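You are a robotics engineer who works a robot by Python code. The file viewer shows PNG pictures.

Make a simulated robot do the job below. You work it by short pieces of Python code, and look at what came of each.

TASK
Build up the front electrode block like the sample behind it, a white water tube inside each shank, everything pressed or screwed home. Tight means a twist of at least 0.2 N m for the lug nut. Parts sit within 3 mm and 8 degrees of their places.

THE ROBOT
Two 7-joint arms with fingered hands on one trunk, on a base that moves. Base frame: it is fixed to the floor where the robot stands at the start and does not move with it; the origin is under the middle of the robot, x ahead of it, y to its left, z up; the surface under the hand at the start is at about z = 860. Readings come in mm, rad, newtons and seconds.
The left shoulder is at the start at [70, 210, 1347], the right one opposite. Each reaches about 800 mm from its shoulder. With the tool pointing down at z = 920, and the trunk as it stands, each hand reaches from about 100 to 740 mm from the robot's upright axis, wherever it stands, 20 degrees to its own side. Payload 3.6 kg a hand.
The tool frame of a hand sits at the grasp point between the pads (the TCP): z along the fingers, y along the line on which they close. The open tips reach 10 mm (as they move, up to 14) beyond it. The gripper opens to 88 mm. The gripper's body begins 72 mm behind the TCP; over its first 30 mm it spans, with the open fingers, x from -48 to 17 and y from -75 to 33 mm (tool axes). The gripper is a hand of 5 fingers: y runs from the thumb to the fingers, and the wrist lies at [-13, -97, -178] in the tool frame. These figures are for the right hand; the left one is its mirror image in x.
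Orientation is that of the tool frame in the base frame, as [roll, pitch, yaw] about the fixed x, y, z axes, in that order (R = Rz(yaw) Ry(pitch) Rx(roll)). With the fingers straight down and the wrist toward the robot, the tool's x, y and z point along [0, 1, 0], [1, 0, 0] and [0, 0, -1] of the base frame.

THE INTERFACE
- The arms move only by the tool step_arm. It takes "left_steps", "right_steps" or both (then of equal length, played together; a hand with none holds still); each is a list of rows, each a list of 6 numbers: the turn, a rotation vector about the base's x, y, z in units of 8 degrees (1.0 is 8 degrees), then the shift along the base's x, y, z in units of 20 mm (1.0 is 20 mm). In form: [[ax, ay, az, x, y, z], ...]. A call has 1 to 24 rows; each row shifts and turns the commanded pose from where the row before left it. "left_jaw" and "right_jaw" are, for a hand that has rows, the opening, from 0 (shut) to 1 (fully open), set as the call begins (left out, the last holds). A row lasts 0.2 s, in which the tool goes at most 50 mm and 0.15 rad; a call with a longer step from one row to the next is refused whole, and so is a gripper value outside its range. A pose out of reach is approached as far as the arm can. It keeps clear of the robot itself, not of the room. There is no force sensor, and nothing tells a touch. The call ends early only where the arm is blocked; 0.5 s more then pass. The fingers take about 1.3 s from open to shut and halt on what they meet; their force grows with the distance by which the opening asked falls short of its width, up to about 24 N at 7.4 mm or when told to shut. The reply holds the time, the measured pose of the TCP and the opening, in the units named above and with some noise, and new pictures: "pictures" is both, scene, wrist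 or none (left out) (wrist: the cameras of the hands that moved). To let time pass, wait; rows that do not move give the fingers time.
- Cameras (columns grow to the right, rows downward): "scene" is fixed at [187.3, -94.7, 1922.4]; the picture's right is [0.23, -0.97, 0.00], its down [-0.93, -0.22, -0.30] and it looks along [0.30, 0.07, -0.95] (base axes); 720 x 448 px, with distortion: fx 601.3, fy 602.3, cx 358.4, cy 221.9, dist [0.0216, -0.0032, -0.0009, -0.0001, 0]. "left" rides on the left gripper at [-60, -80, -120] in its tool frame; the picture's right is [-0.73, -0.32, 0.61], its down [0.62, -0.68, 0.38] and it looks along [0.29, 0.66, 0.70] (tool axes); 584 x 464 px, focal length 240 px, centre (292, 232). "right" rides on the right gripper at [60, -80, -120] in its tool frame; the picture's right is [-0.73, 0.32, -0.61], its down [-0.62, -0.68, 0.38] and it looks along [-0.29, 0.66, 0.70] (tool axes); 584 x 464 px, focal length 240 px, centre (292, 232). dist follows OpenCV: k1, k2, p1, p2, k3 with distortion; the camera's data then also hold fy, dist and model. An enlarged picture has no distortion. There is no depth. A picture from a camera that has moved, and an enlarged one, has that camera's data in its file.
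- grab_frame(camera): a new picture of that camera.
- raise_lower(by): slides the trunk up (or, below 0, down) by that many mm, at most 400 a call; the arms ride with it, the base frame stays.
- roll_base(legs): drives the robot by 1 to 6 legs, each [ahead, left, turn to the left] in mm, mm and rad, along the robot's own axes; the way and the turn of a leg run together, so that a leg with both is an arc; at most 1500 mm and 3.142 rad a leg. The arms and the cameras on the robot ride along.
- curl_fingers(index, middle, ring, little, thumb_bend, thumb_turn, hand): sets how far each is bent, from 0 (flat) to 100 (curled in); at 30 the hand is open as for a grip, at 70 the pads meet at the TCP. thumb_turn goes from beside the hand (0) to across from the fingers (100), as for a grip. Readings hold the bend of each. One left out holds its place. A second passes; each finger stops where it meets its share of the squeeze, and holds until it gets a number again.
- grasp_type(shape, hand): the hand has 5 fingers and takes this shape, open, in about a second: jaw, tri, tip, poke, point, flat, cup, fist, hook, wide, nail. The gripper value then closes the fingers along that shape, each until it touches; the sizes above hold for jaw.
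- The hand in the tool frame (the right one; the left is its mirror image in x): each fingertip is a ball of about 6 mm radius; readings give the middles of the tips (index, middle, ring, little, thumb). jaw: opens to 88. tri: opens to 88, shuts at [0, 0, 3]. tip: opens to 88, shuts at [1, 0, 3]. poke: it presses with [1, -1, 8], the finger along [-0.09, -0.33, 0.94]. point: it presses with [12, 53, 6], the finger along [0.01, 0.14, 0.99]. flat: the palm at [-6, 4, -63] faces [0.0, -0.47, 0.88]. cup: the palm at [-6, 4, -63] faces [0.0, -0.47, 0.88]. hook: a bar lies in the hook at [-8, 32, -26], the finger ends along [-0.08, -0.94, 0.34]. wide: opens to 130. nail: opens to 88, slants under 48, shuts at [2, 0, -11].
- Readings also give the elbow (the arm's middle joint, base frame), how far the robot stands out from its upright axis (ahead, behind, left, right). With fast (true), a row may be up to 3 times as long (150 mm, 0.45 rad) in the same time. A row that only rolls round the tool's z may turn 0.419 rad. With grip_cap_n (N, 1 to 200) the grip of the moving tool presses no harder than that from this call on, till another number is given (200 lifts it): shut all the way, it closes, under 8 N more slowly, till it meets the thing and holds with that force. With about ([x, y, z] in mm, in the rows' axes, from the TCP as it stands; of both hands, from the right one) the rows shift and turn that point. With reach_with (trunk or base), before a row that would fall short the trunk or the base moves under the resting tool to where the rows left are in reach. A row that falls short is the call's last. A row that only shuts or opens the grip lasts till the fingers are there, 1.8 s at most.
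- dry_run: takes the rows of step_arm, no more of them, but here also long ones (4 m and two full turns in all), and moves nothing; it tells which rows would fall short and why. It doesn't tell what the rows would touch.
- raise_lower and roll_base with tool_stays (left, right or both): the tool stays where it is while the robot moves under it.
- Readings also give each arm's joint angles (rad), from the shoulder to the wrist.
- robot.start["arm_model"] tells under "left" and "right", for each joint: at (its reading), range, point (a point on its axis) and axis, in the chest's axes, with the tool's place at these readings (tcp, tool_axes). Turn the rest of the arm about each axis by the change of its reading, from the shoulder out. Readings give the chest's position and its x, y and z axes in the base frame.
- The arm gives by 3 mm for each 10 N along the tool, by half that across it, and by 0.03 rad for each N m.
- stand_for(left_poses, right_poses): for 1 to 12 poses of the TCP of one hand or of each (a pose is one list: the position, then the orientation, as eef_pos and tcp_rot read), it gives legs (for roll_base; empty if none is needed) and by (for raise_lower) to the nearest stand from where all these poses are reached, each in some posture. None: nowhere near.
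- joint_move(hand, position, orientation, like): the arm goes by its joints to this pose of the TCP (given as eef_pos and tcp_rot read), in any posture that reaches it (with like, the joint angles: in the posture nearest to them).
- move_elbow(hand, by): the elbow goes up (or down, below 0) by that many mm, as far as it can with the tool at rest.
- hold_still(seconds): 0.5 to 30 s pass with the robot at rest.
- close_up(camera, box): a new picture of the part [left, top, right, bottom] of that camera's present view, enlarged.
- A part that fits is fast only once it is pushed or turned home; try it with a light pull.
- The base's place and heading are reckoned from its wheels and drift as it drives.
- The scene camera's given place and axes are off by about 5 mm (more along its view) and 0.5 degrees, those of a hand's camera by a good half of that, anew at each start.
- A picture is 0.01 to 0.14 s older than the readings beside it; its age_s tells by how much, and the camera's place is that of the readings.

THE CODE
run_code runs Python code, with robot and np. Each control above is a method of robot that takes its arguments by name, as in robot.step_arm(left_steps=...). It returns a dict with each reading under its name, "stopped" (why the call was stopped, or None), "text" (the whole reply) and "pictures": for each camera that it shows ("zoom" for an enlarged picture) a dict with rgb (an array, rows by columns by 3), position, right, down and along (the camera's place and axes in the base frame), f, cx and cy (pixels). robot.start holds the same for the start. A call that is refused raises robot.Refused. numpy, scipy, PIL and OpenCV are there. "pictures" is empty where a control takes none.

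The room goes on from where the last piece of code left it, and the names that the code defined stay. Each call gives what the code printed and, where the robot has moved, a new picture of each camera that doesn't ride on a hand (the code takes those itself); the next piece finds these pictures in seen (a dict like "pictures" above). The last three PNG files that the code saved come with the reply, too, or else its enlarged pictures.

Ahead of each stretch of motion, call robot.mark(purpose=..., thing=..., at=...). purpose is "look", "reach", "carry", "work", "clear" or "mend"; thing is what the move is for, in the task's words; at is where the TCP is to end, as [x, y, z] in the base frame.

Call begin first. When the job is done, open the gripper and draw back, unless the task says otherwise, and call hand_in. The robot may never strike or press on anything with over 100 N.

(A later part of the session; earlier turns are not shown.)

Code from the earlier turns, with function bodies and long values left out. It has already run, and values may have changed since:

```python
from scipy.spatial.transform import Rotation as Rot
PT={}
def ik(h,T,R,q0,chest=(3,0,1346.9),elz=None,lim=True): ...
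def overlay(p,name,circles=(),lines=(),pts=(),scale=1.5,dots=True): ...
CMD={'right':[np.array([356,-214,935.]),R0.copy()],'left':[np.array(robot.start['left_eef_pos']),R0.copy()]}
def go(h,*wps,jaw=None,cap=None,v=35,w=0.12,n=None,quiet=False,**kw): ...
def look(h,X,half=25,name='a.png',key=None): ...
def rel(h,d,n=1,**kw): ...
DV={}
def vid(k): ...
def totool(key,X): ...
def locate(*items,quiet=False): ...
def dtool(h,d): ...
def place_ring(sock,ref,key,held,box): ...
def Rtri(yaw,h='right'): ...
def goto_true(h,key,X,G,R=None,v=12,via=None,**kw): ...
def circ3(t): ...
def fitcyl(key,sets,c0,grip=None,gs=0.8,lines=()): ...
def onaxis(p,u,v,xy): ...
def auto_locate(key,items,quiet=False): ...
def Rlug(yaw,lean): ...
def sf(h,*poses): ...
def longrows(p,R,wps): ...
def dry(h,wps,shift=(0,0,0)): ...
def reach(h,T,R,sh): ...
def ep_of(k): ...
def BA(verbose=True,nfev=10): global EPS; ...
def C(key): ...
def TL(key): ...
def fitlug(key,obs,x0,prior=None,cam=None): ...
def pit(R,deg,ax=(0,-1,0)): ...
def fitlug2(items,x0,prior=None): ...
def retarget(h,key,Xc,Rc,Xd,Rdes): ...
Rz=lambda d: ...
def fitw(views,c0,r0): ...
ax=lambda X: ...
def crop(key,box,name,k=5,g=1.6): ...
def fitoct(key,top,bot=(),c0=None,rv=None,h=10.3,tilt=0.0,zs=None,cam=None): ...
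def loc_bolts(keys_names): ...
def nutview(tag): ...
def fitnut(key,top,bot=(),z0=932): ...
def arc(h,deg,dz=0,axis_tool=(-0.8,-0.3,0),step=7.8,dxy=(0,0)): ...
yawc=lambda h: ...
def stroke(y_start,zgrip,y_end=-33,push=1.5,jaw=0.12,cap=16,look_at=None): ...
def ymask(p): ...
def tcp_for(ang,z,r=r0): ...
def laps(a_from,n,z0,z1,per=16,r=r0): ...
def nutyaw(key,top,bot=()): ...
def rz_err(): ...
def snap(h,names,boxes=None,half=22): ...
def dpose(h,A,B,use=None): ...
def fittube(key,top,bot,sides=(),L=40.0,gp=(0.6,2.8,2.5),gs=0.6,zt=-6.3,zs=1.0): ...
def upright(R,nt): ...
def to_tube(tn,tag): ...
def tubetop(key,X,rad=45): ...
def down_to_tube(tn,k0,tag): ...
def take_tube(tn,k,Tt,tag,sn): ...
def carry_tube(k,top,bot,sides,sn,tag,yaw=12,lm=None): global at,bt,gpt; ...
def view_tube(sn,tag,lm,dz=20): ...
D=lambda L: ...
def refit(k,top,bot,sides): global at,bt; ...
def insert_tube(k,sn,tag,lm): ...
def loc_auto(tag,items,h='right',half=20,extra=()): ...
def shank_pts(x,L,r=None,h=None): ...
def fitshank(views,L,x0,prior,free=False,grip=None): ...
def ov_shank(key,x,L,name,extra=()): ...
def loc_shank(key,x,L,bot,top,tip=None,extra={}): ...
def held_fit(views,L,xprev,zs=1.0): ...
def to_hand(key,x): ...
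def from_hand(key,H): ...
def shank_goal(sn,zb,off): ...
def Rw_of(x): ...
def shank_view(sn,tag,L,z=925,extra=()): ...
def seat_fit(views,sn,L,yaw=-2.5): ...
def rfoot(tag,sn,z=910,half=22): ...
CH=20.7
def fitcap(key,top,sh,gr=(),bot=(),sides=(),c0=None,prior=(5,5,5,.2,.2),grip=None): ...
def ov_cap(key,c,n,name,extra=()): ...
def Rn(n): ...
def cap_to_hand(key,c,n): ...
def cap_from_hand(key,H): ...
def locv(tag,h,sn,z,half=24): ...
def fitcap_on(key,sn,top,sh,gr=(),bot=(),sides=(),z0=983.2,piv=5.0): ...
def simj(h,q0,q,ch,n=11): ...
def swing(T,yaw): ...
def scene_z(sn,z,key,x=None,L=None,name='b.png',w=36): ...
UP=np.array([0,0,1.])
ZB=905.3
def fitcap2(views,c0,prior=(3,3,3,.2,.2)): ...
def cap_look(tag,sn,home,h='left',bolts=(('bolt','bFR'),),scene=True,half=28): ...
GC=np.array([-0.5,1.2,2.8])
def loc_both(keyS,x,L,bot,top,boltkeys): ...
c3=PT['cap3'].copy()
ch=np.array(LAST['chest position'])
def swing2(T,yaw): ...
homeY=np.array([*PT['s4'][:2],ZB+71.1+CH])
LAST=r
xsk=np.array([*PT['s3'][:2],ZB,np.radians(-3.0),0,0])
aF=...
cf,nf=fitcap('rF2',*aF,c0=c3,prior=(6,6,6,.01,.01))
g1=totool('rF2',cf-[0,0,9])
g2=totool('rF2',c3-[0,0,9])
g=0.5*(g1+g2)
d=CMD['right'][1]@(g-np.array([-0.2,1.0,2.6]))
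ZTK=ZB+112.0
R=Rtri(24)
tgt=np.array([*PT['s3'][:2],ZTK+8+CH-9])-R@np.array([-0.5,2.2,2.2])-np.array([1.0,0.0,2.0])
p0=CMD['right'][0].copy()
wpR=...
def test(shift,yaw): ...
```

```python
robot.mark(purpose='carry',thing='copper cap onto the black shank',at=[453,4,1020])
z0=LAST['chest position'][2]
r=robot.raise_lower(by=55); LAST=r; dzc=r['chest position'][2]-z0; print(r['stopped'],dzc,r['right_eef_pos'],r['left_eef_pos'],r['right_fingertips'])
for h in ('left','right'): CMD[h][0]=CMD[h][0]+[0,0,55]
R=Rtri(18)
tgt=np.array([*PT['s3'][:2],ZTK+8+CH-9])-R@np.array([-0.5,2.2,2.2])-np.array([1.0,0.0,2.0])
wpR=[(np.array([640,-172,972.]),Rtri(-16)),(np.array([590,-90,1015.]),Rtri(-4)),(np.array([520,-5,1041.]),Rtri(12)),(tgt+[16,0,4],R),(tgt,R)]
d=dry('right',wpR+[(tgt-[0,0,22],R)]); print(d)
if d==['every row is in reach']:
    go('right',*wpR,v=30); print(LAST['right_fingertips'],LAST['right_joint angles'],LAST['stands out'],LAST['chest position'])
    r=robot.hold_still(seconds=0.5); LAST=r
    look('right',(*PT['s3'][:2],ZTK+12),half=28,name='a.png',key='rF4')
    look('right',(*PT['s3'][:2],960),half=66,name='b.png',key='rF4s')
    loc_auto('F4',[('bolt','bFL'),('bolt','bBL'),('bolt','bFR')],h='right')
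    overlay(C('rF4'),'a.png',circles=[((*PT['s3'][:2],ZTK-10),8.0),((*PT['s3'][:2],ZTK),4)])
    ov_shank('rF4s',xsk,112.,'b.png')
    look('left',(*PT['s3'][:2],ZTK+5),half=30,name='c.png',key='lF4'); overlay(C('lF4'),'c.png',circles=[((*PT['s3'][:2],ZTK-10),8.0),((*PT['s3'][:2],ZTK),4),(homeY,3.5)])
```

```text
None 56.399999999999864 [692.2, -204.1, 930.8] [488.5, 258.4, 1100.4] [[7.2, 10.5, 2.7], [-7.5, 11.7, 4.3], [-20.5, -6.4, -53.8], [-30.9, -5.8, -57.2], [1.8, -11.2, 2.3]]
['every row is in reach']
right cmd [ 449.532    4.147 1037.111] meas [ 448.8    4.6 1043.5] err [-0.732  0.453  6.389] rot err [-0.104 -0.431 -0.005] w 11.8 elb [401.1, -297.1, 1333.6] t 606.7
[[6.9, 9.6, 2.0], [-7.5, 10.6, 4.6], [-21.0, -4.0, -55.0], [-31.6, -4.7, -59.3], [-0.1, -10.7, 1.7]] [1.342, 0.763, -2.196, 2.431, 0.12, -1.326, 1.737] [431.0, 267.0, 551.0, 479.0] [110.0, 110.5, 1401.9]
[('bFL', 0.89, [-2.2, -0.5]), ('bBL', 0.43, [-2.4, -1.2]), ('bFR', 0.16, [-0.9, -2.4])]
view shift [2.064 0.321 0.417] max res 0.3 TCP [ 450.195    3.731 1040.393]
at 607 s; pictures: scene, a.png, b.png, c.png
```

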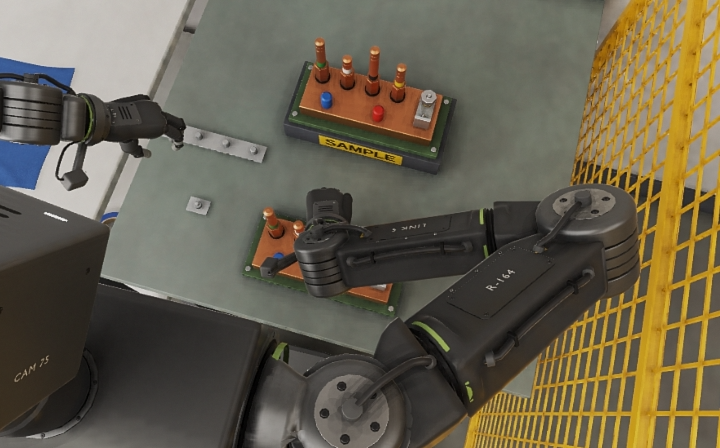

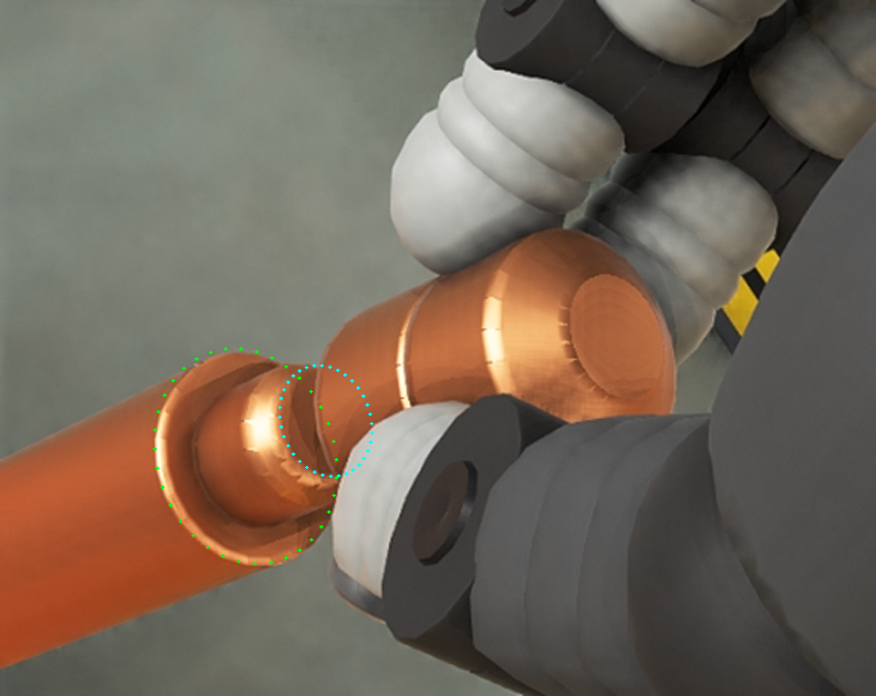

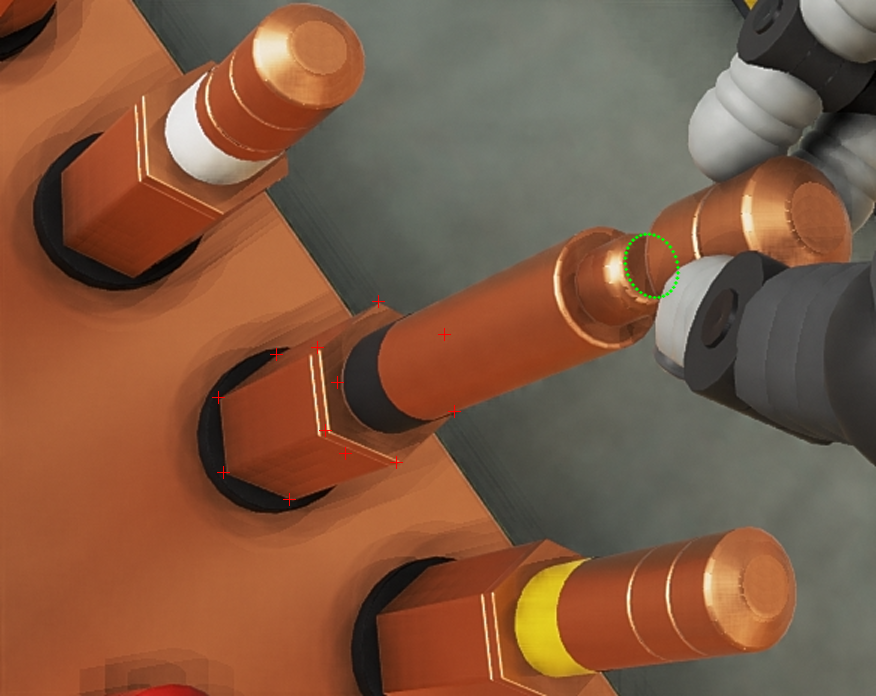

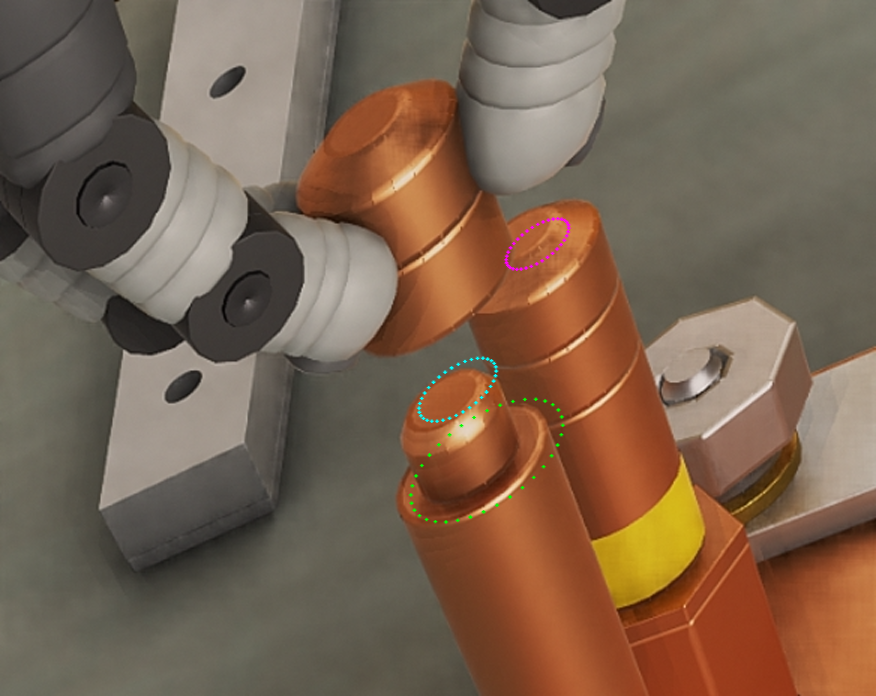

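```python
loc_both('rF4s',xsk,112.,D([(221,399),(226,472),(290,498)]),D([(381,305),(320,350),(328,430),(396,462)]),[('rF4_bFL','bFL')])
locate(('lF4',{(*PT['s3'][:2],ZTK):D([(447,397)])[0]}))
aR=('rF4',D([(618,336)])[0],D([(505,275),(492,320),(494,365),(505,390),(555,229),(610,250),(660,310),(677,380)]),D([(428,290),(405,335),(402,375),(408,403)]),D([(345,325),(319,370),(318,420),(333,465)]),D([(385,302),(470,266)]))
aL=('lF4',D([(370,122)])[0],D([(440,140),(400,184),(350,213),(310,214),(298,195),(445,82),(458,105)]),D([(478,197),(445,240),(402,268)]),D([(505,260),(475,312),(425,345),(385,355)]),[])
T,Rr=TL('rF4'); c0=T+Rr@GC+[0,0,9]
cR,nR=fitcap2([aR],c0)
cf,nf=fitcap2([aR,aL],c0)
ov_cap('lF4',cf,nf,'b.png',extra=[((*PT['s3'][:2],ZTK-10),8.0),(cf-12*nf,8.05,nf)])
HC=cap_to_hand('rF4',cf,nf)
t,Rd=retarget('right','rF4',cf-CH*nf,Rn(nf),[*PT['s3'][:2],ZTK+2],np.eye(3)); print(t-CMD['right'][0],np.degrees(Rot.from_matrix(Rd@CMD['right'][1].T).as_rotvec()))
go('right',(t,Rd),n=3); print(LAST['right_fingertips'],LAST['right_joint angles'])
look('right',(*PT['s3'][:2],ZTK+4),half=28,name='a.png',key='rF5')
loc_auto('F5',[('bolt','bFL')],h='right')
c4,n4=cap_from_hand('rF5',HC); print(c4-CH*n4,np.degrees(n4[:2]))
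ov_cap('rF5',c4,n4,'a.png',extra=[((*PT['s3'][:2],ZTK-10),8.0),(c4-12*n4,8.05,n4)])
def lside(tag,c,n,name='c.png',z=None):
    k='l'+tag; look('left',(*PT['s3'][:2],ZTK+3),half=30,name=name,key=k)
    if vid(k) not in DV: DV[vid(k)]=DV[vid('lF4')]
    ov_cap(k,c,n,name,extra=[((*PT['s3'][:2],ZTK-10),8.0),(homeY,3.5)])
lside('F5',c4,n4)
```

```text
view shift [2.094 0.53  0.049] max res 1.4 TCP [ 450.225    3.941 1040.026]
view shift [-1.015 -0.287  0.051] max res 0.2 TCP [ 489.418  258.211 1101.812]
cap top [ 451.566    2.105 1048.03 ] lean [ 2.431 -2.045] bottom [ 450.688    2.843 1027.362] tool [-2.497  0.976 -7.878] res 1.9
cap top [ 450.639    2.319 1049.234] lean [ 2.507 -2.304] bottom [ 449.733    3.152 1028.57 ] tool [-2.059  0.201 -9.127] res 6.9
[ 2.633  1.599 -9.301] [-2.306 -2.509  0.   ]
right cmd [ 452.165    5.746 1027.811] meas [ 451.9    8.1 1030.8] err [-0.265  2.354  2.989] rot err [ 0.223 -0.183  0.112] w 12.0 elb [413.7, -283.4, 1319.5] t 608.1
[[6.9, 9.6, 2.0], [-7.5, 10.6, 4.6], [-21.0, -4.0, -55.0], [-31.6, -4.7, -59.3], [-0.1, -10.7, 1.7]] [1.325, 0.705, -2.224, 2.402, 0.079, -1.386, 1.759]
[('bFL', 0.9, [-1.3, 2.0])]
view shift [ 1.344 -1.812 -0.369] max res 0.2 TCP [ 452.637    5.679 1030.182]
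[ 452.628    4.506 1018.749] [ 0.1  -0.38]
at 608 s; pictures: scene, b.png, a.png, c.png
```

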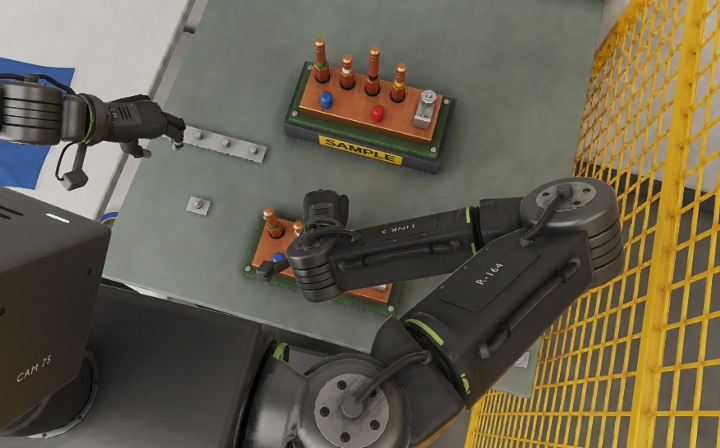

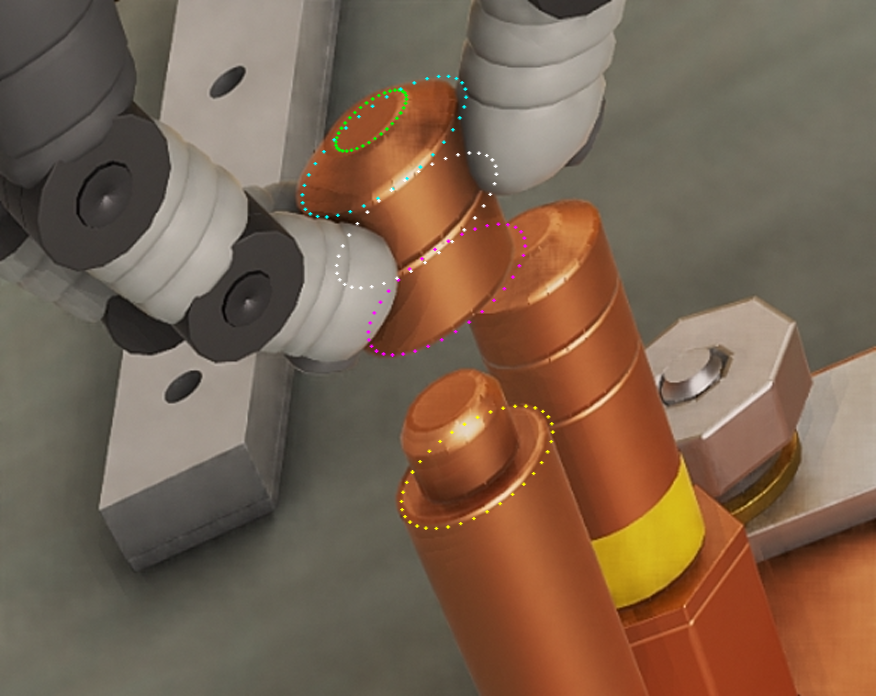

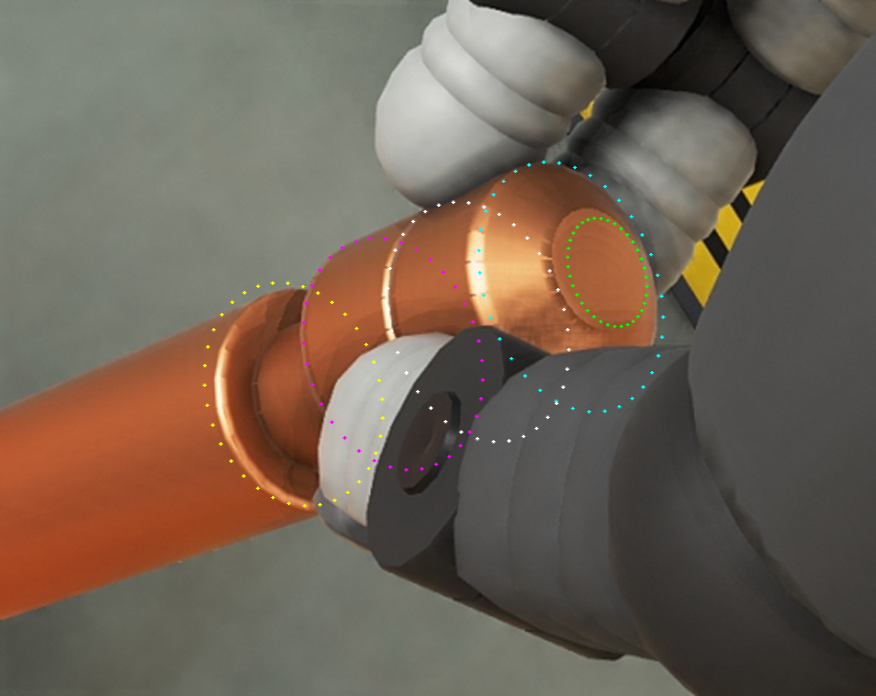

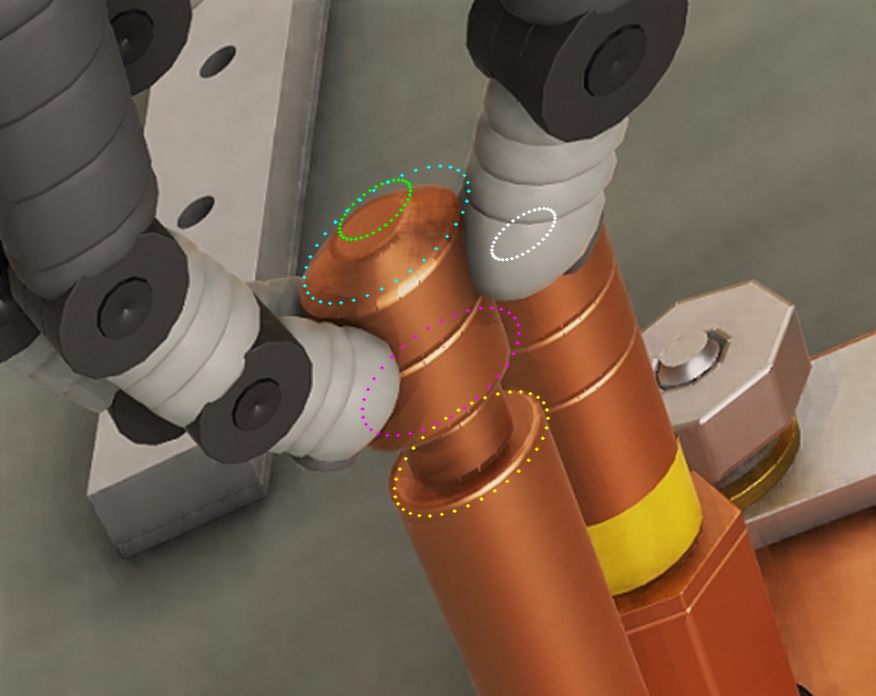

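```python
robot.mark(purpose='work',thing='press the copper cap home on the black shank',at=[452.6,5.6,1020])
p0=CMD['right'][0].copy()
go('right',p0+[0,-0.2,-7],n=3); print(LAST['right_fingertips'])
homeK=np.array([*PT['s3'][:2],ZTK-10+CH+0.3])
look('right',(*PT['s3'][:2],ZTK),half=28,name='a.png',key='rF6')
loc_auto('F6',[('bolt','bFL')],h='right')
c4,n4=cap_from_hand('rF6',HC); print(c4-CH*n4,np.degrees(n4[:2]))
ov_cap('rF6',homeK+[0,0,5],UP,'a.png',extra=[((*PT['s3'][:2],ZTK-10),8.0)])
lside('F6',homeK+[0,0,5],UP)
```

```text
right cmd [ 452.165    5.546 1020.811] meas [ 451.4    7.9 1025.5] err [-0.765  2.354  4.689] rot err [ 0.367 -0.257  0.008] w 11.5 elb [412.6, -283.2, 1321.3] t 609.3
[[8.0, 9.4, 2.6], [-6.9, 11.1, 3.1], [-21.0, -4.0, -55.0], [-31.6, -4.7, -59.3], [-0.1, -10.7, 1.7]]
[('bFL', 0.88, [-2.2, -0.5])]
view shift [2.063 0.312 0.459] max res 0.2 TCP [ 453.055    6.473 1024.444]
[ 453.049    5.287 1013.013] [ 0.105 -0.32 ]
at 609 s; pictures: scene, a.png, c.png
```

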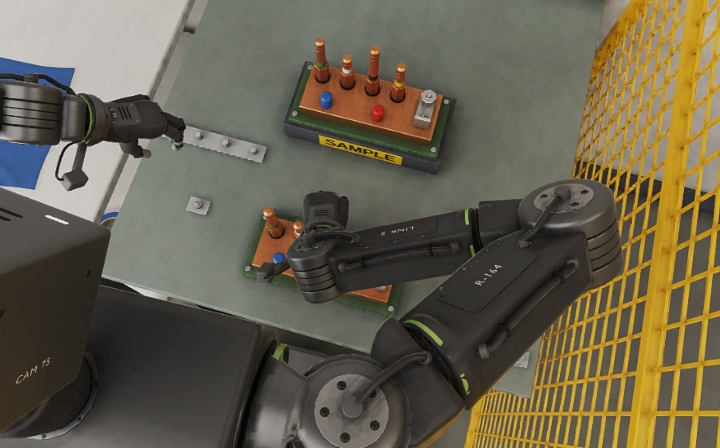

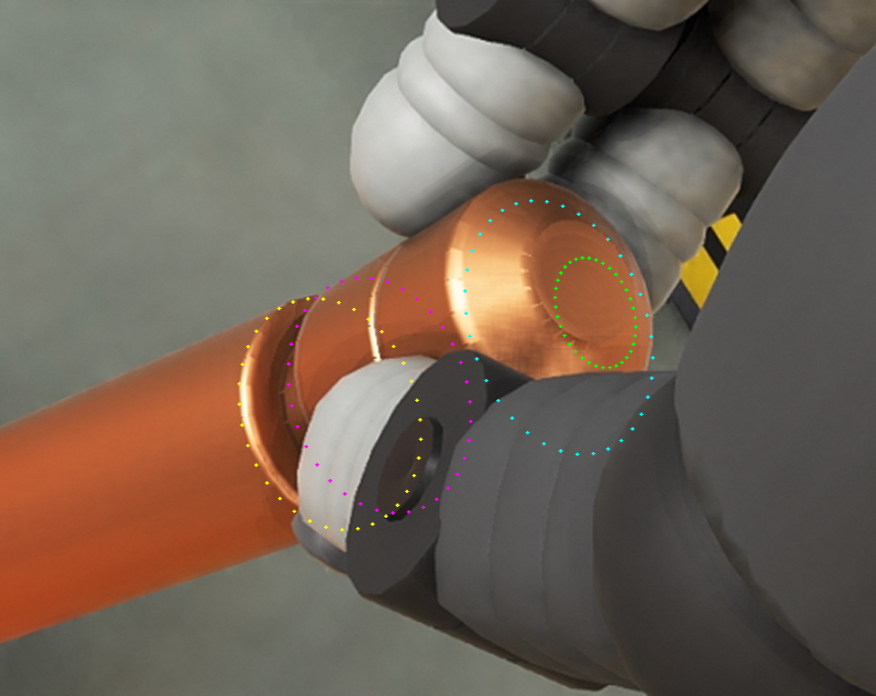

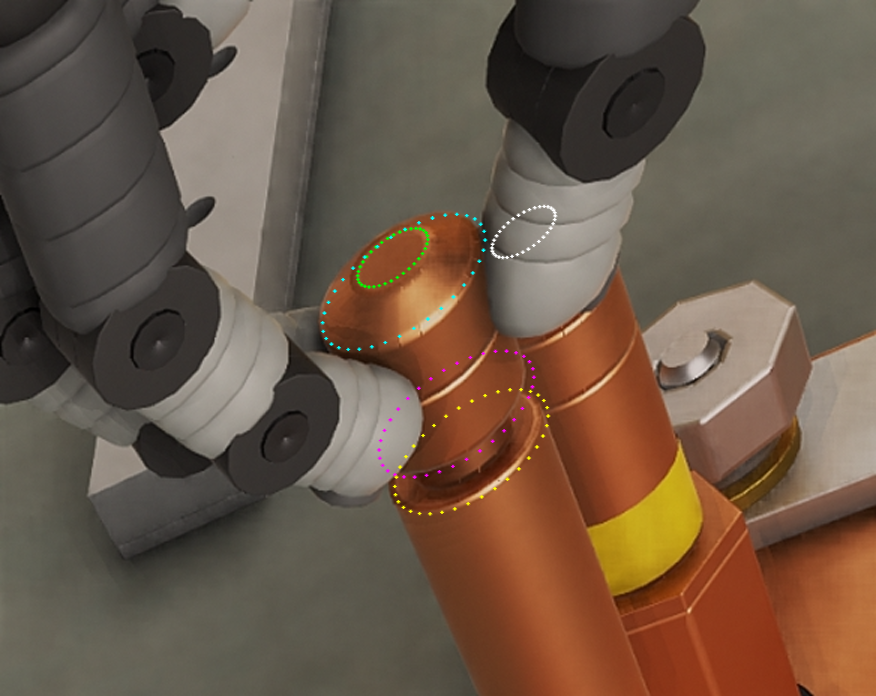

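```python
p0=CMD['right'][0].copy()
go('right',p0+[0.2,-1.3,0],n=1,jaw=0.04,cap=18,quiet=True); print(LAST['right_fingertips'])
go('right',p0+[0.2,-1.3,-9],n=4); print(LAST['right_fingertips'])
r=robot.hold_still(seconds=0.5); LAST=r; print(r['right_eef_pos'])
look('right',(*PT['s3'][:2],ZTK-2),half=28,name='a.png',key='rF7')
loc_auto('F7',[('bolt','bFL')],h='right')
ov_cap('rF7',homeK,UP,'a.png')
lside('F7',homeK,UP)
```

```text
[[8.0, 9.4, 2.6], [-8.9, 9.4, 2.3], [-21.0, -4.0, -55.0], [-31.6, -4.7, -59.3], [0.7, -10.2, 2.5]]
right cmd [ 452.365    4.246 1011.811] meas [ 450.4    6.3 1019. ] err [-1.965  2.054  7.189] rot err [ 0.332 -0.148  0.112] w 10.4 elb [412.4, -282.1, 1315.8] t 611.3
[[7.4, 8.3, 2.4], [-8.8, 10.4, 2.6], [-21.0, -4.0, -55.0], [-31.6, -4.7, -59.3], [0.7, -10.2, 2.5]]
[450.4, 6.5, 1018.7]
[('bFL', 0.9, [-1.0, 1.3])]
view shift [ 1.026 -1.182 -0.228] max res 0.2 TCP [ 452.234    4.904 1018.964]
at 612 s; pictures: scene, a.png, c.png
```

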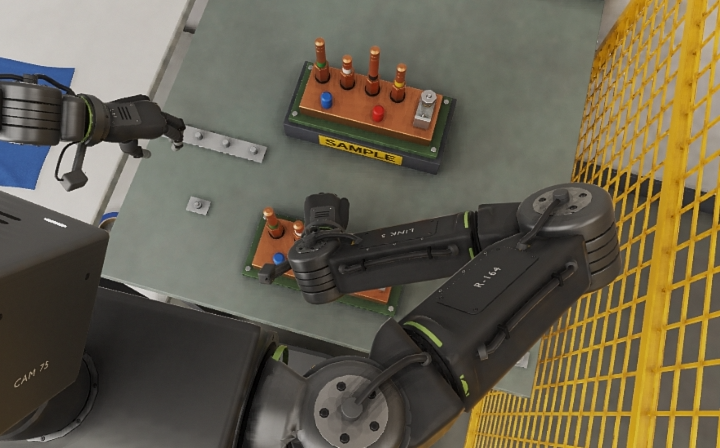

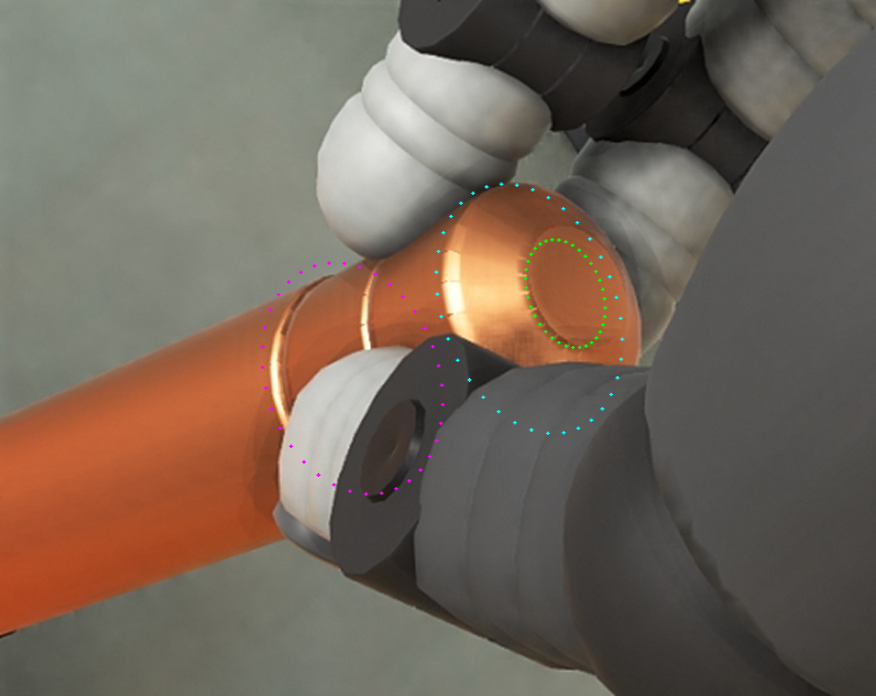

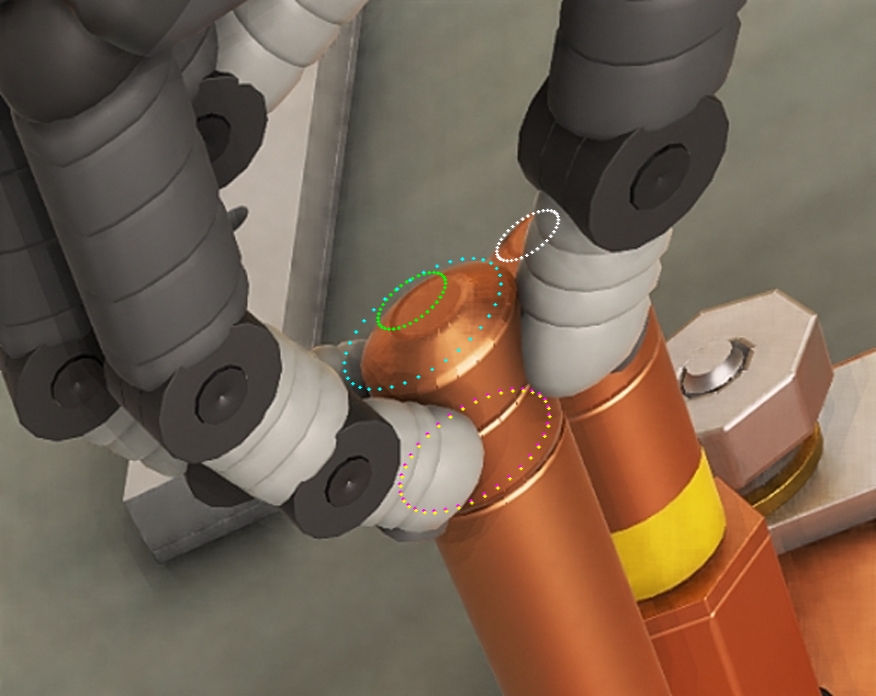

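```python
R=CMD['right'][1].copy(); R=Rtri(19); p0=CMD['right'][0].copy()
off=np.array([0.2,0.6,2.6])
t=homeK+[0,0,0.5+6+2.5]-R@np.array([7.8,18.9,3.1])-off; print(t-p0, dry('right',[(t,R)]))
go('right',p0+[0,0,4.5],n=1,jaw=0.3,cap=24,quiet=True)
go('right',(np.array([p0[0],p0[1],t[2]+1]),CMD['right'][1]),(t,R),v=14)
print(LAST['right_fingertips'],LAST['right_joint angles'],LAST['stands out'])
cap_look('F8','s3',homeK,h='right',bolts=(('bolt','bFL'),),scene=False)
T,Rr=TL('rF8'); ti=T+Rr@np.array(LAST['right_fingertips'][0])
overlay(C('rF8'),'a.png',circles=[(homeK,3.5),(homeK-[0,0,3.1],8.15),(ti,6,C('rF8')['along']),((*PT['s3'][:2],ZTK-10+0.3),8.0)])
look('left',(*PT['s3'][:2],ZTK+6),half=30,name='c.png',key='lF8'); overlay(C('lF8'),'c.png',circles=[(homeK,3.5),(ti,6,C('lF8')['along']),(homeY,3.5)])
```

```text
[-15.152 -14.001  25.731] ['every row is in reach']
right cmd [ 437.213   -9.755 1037.541] meas [ 436.1   -8.2 1040.8] err [-1.113  1.555  3.259] rot err [ 0.1   -0.123  0.017] w 27.4 elb [387.4, -314.8, 1331.1] t 614.9
[[7.8, 19.1, 3.1], [-6.6, 18.7, 3.0], [-20.8, -6.5, -47.4], [-29.9, -6.9, -52.7], [-0.4, -19.8, 1.8]] [1.332, 0.829, -2.224, 2.466, 0.072, -1.3, 1.709] [431.0, 267.0, 551.0, 495.0]
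[('bFL', 0.9, [-1.1, -0.6])]
view shift [0.987 0.425 0.355] max res 0.2 TCP [ 438.53    -9.785 1040.273]
index [ 454.183    3.722 1037.479] home top [ 452.867    4.29  1028.3  ]
at 615 s; pictures: scene, a.png, c.png
```

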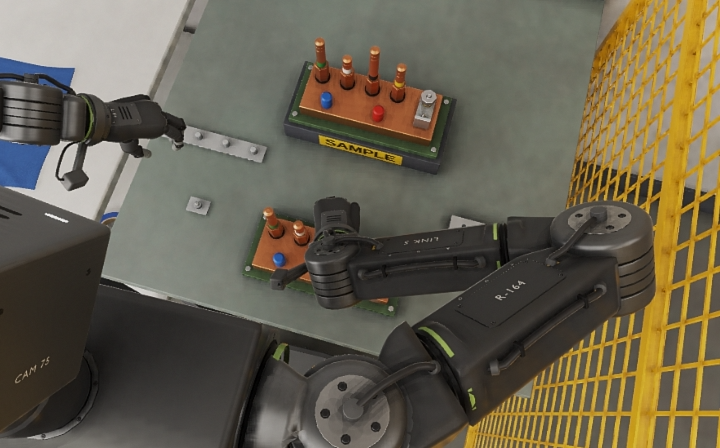

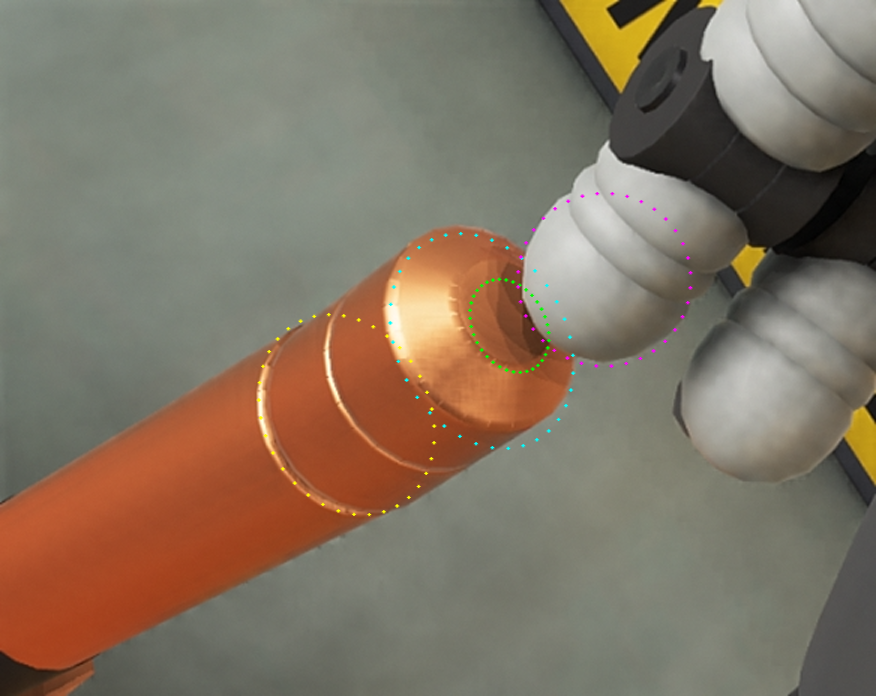

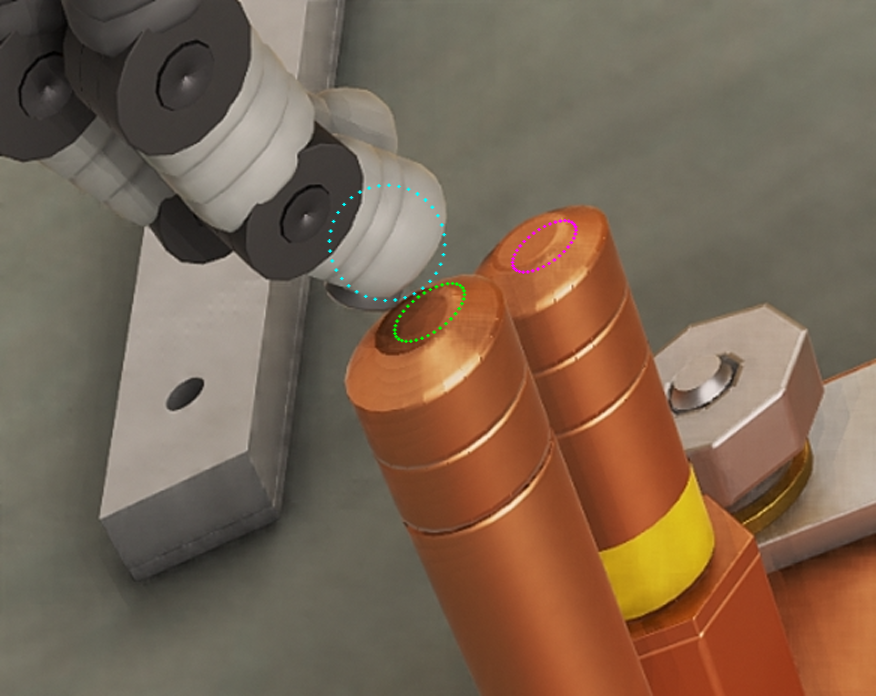

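```python
p0=CMD['right'][0].copy()
go('right',p0+[-1.1,0.6,-2],p0+[-0.6,0.6,-14],v=3.2,n=5)
r=robot.hold_still(seconds=0.5); LAST=r; print(r['right_fingertips'],r['right_eef_pos'])
cap_look('F9','s3',homeK,h='right',bolts=(('bolt','bFL'),),scene=False)
look('left',(*PT['s3'][:2],ZTK),half=30,name='c.png',key='lF9'); overlay(C('lF9'),'c.png')
```

```text
right cmd [ 436.613   -9.155 1023.541] meas [ 437.6   -6.1 1034.7] err [ 0.987  3.055 11.159] rot err [ 0.651 -1.205 -0.167] w 27.6 elb [378.4, -313.6, 1315.9] t 616.5
[[6.4, 16.7, 3.3], [-6.6, 18.7, 3.0], [-20.8, -6.5, -47.4], [-29.9, -6.9, -52.7], [-0.4, -19.8, 1.8]] [437.6, -7.4, 1035.8]
[('bFL', 0.9, [-1.8, -1.4])]
view shift [1.578 1.031 0.731] max res 0.4 TCP [ 438.575   -8.52  1034.664]
index [ 452.499    2.875 1032.017] home top [ 452.867    4.29  1028.3  ]
at 617 s; pictures: scene, a.png, c.png
```

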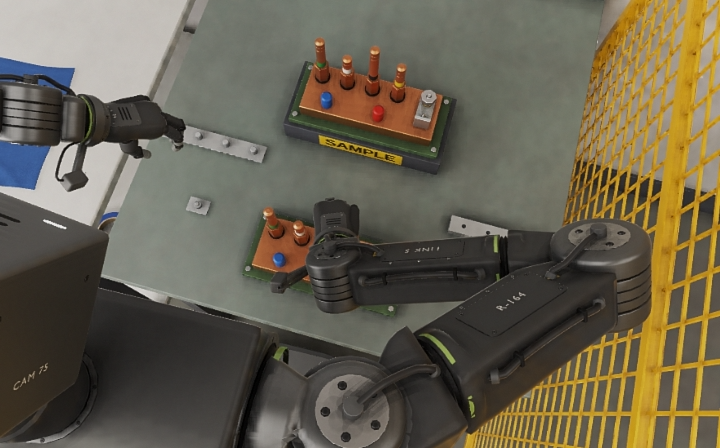

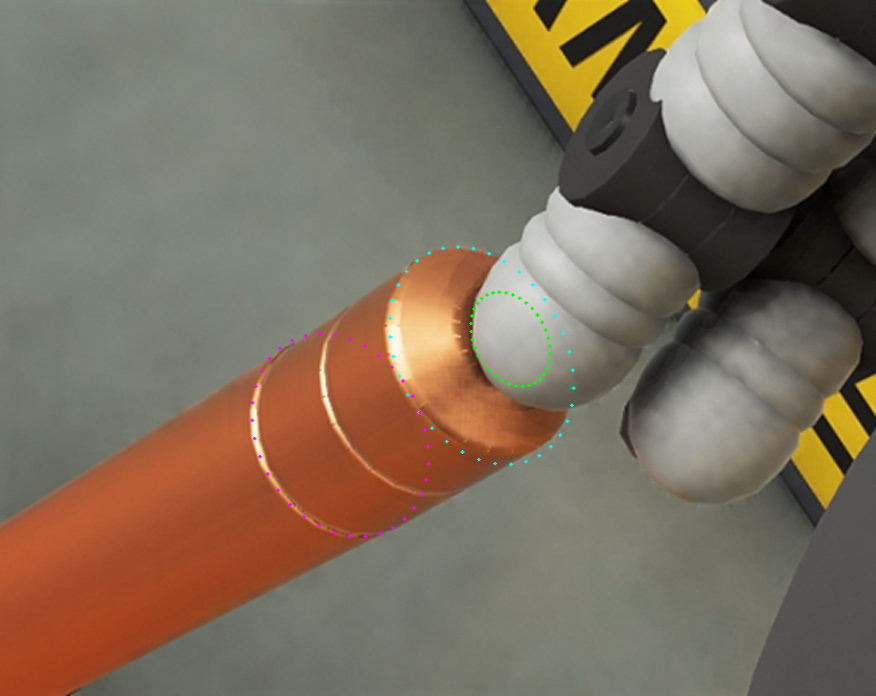

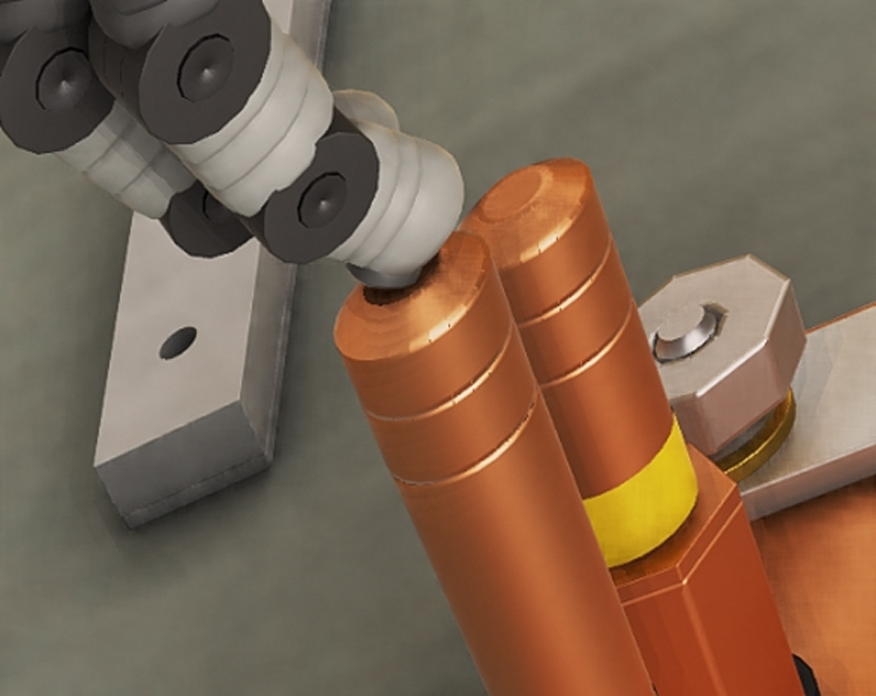

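```python
robot.mark(purpose='work',thing='light pull on the copper cap of the black shank',at=[452,4,1022])
R=CMD['right'][1]; p0=CMD['right'][0].copy()
off=np.array([0.3,0.4,2.8])
tg=homeK-[0,0,9.5]-R@np.array([-0.3,1.5,2.8])-off; print(tg)
go('right',p0+[0.2,0,-1.5],n=1,quiet=True)
go('right',np.array([p0[0],p0[1],1038.5]),np.array([tg[0],tg[1],1037.5]),tg,v=10)
cap_look('F10','s3',homeK,h='right',bolts=(('bolt','bFL'),),scene=False); print(totool('rF10',homeK-[0,0,9.5]))
look('left',(*PT['s3'][:2],ZTK),half=30,name='c.png',key='lF10'); overlay(C('lF10'),'c.png')
```

```text
[ 450.936    3.763 1018.74 ]
right cmd [ 450.936    3.763 1018.74 ] meas [ 450.5    6.2 1021.2] err [-0.436  2.437  2.46 ] rot err [ 0.065 -0.196 -0.038] w 27.7 elb [390.9, -303.1, 1309.4] t 619.2
[('bFL', 0.89, [-0.2, 1.1])]
view shift [ 0.251 -0.947 -0.305] max res 0.1 TCP [ 452.176    3.999 1020.31 ]
index [ 467.321   16.819 1017.75 ] home top [ 452.867    4.29  1028.3  ]
[0.11  0.696 1.532]
at 619 s; pictures: scene, a.png, c.png
```

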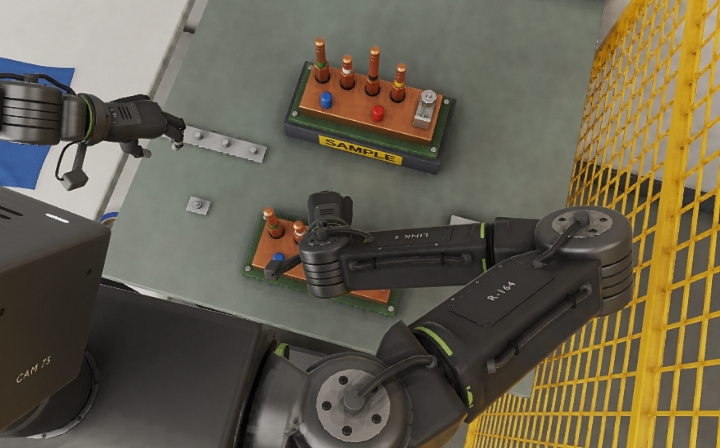

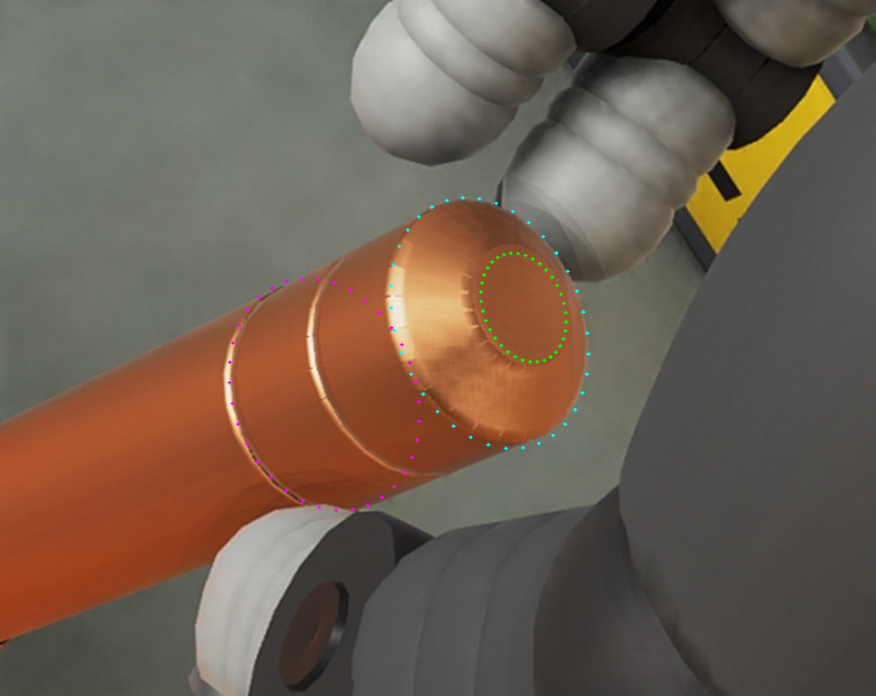

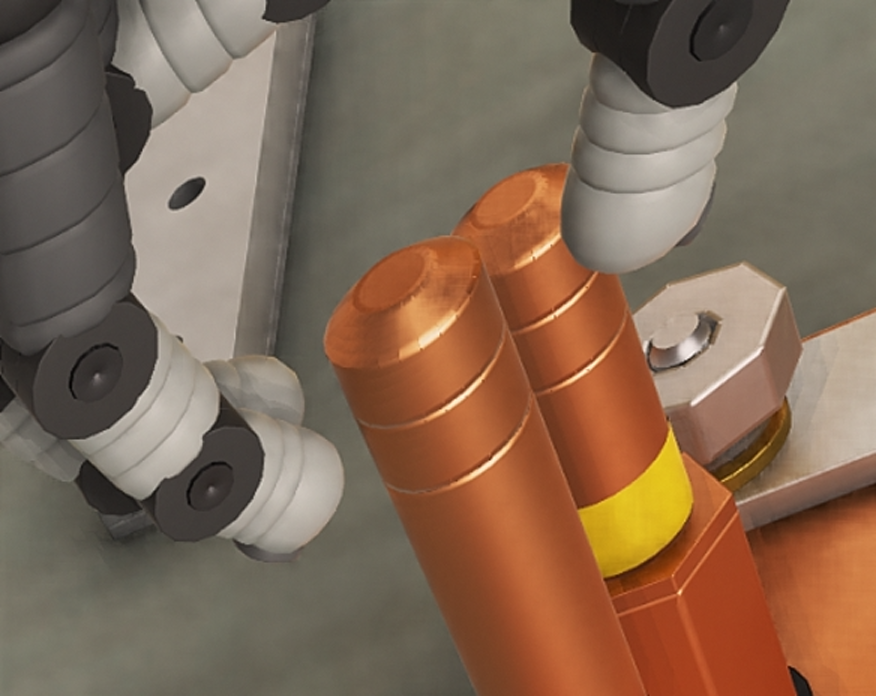

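```python
boxL=None
rel('right',[-0.3,0.2,0],n=1,jaw=0.1,cap=8); print(LAST['right_fingertips'])
rel('right',[0,0,5],n=2); print(LAST['right_fingertips'])
r=robot.hold_still(seconds=0.5); LAST=r; print(r['right_fingertips'],r['right_eef_pos'])
cap_look('F11','s3',homeK,h='right',bolts=(('bolt','bFL'),),scene=False)
look('right',(*PT['s3'][:2],922),half=30,name='b.png',key='rF11f'); ov_shank('rF11f',xsk+[0,0,0.3,0,0,0],112,'b.png')
look('left',(*PT['s3'][:2],ZTK),half=30,name='c.png',key='lF11'); overlay(C('lF11'),'c.png')
```

```text
right cmd [ 450.636    3.963 1018.74 ] meas [ 450.8    6.6 1020.9] err [0.164 2.637 2.16 ] rot err [ 0.065 -0.196 -0.038] w 12.5 elb [389.7, -302.2, 1306.2] t 621.0
[[6.5, 9.8, 2.8], [-7.9, 12.2, 2.2], [-20.7, -6.1, -51.8], [-29.8, -6.2, -56.7], [0.6, -10.8, 1.9]]
right cmd [ 450.636    3.963 1023.74 ] meas [ 451.3    5.6 1024.5] err [0.664 1.637 0.76 ] rot err [ 0.046 -0.142 -0.155] w 12.0 elb [391.8, -302.1, 1312.8] t 622.0
[[6.5, 9.8, 2.8], [-7.9, 12.2, 2.2], [-21.3, -4.1, -54.7], [-30.3, -5.2, -59.0], [0.6, -10.8, 1.9]]
[[6.5, 9.8, 2.8], [-7.9, 12.2, 2.2], [-21.3, -4.1, -54.7], [-30.3, -5.2, -59.0], [0.6, -10.8, 1.9]] [451.3, 5.6, 1024.6]
[('bFL', 0.89, [-0.3, 2.0])]
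view shift [ 0.393 -1.72  -0.558] max res 0.3 TCP [ 452.122    3.311 1024.292]
index [ 459.405   12.56  1021.544] home top [ 452.867    4.29  1028.3  ]
at 622 s; pictures: scene, a.png, b.png, c.png
```

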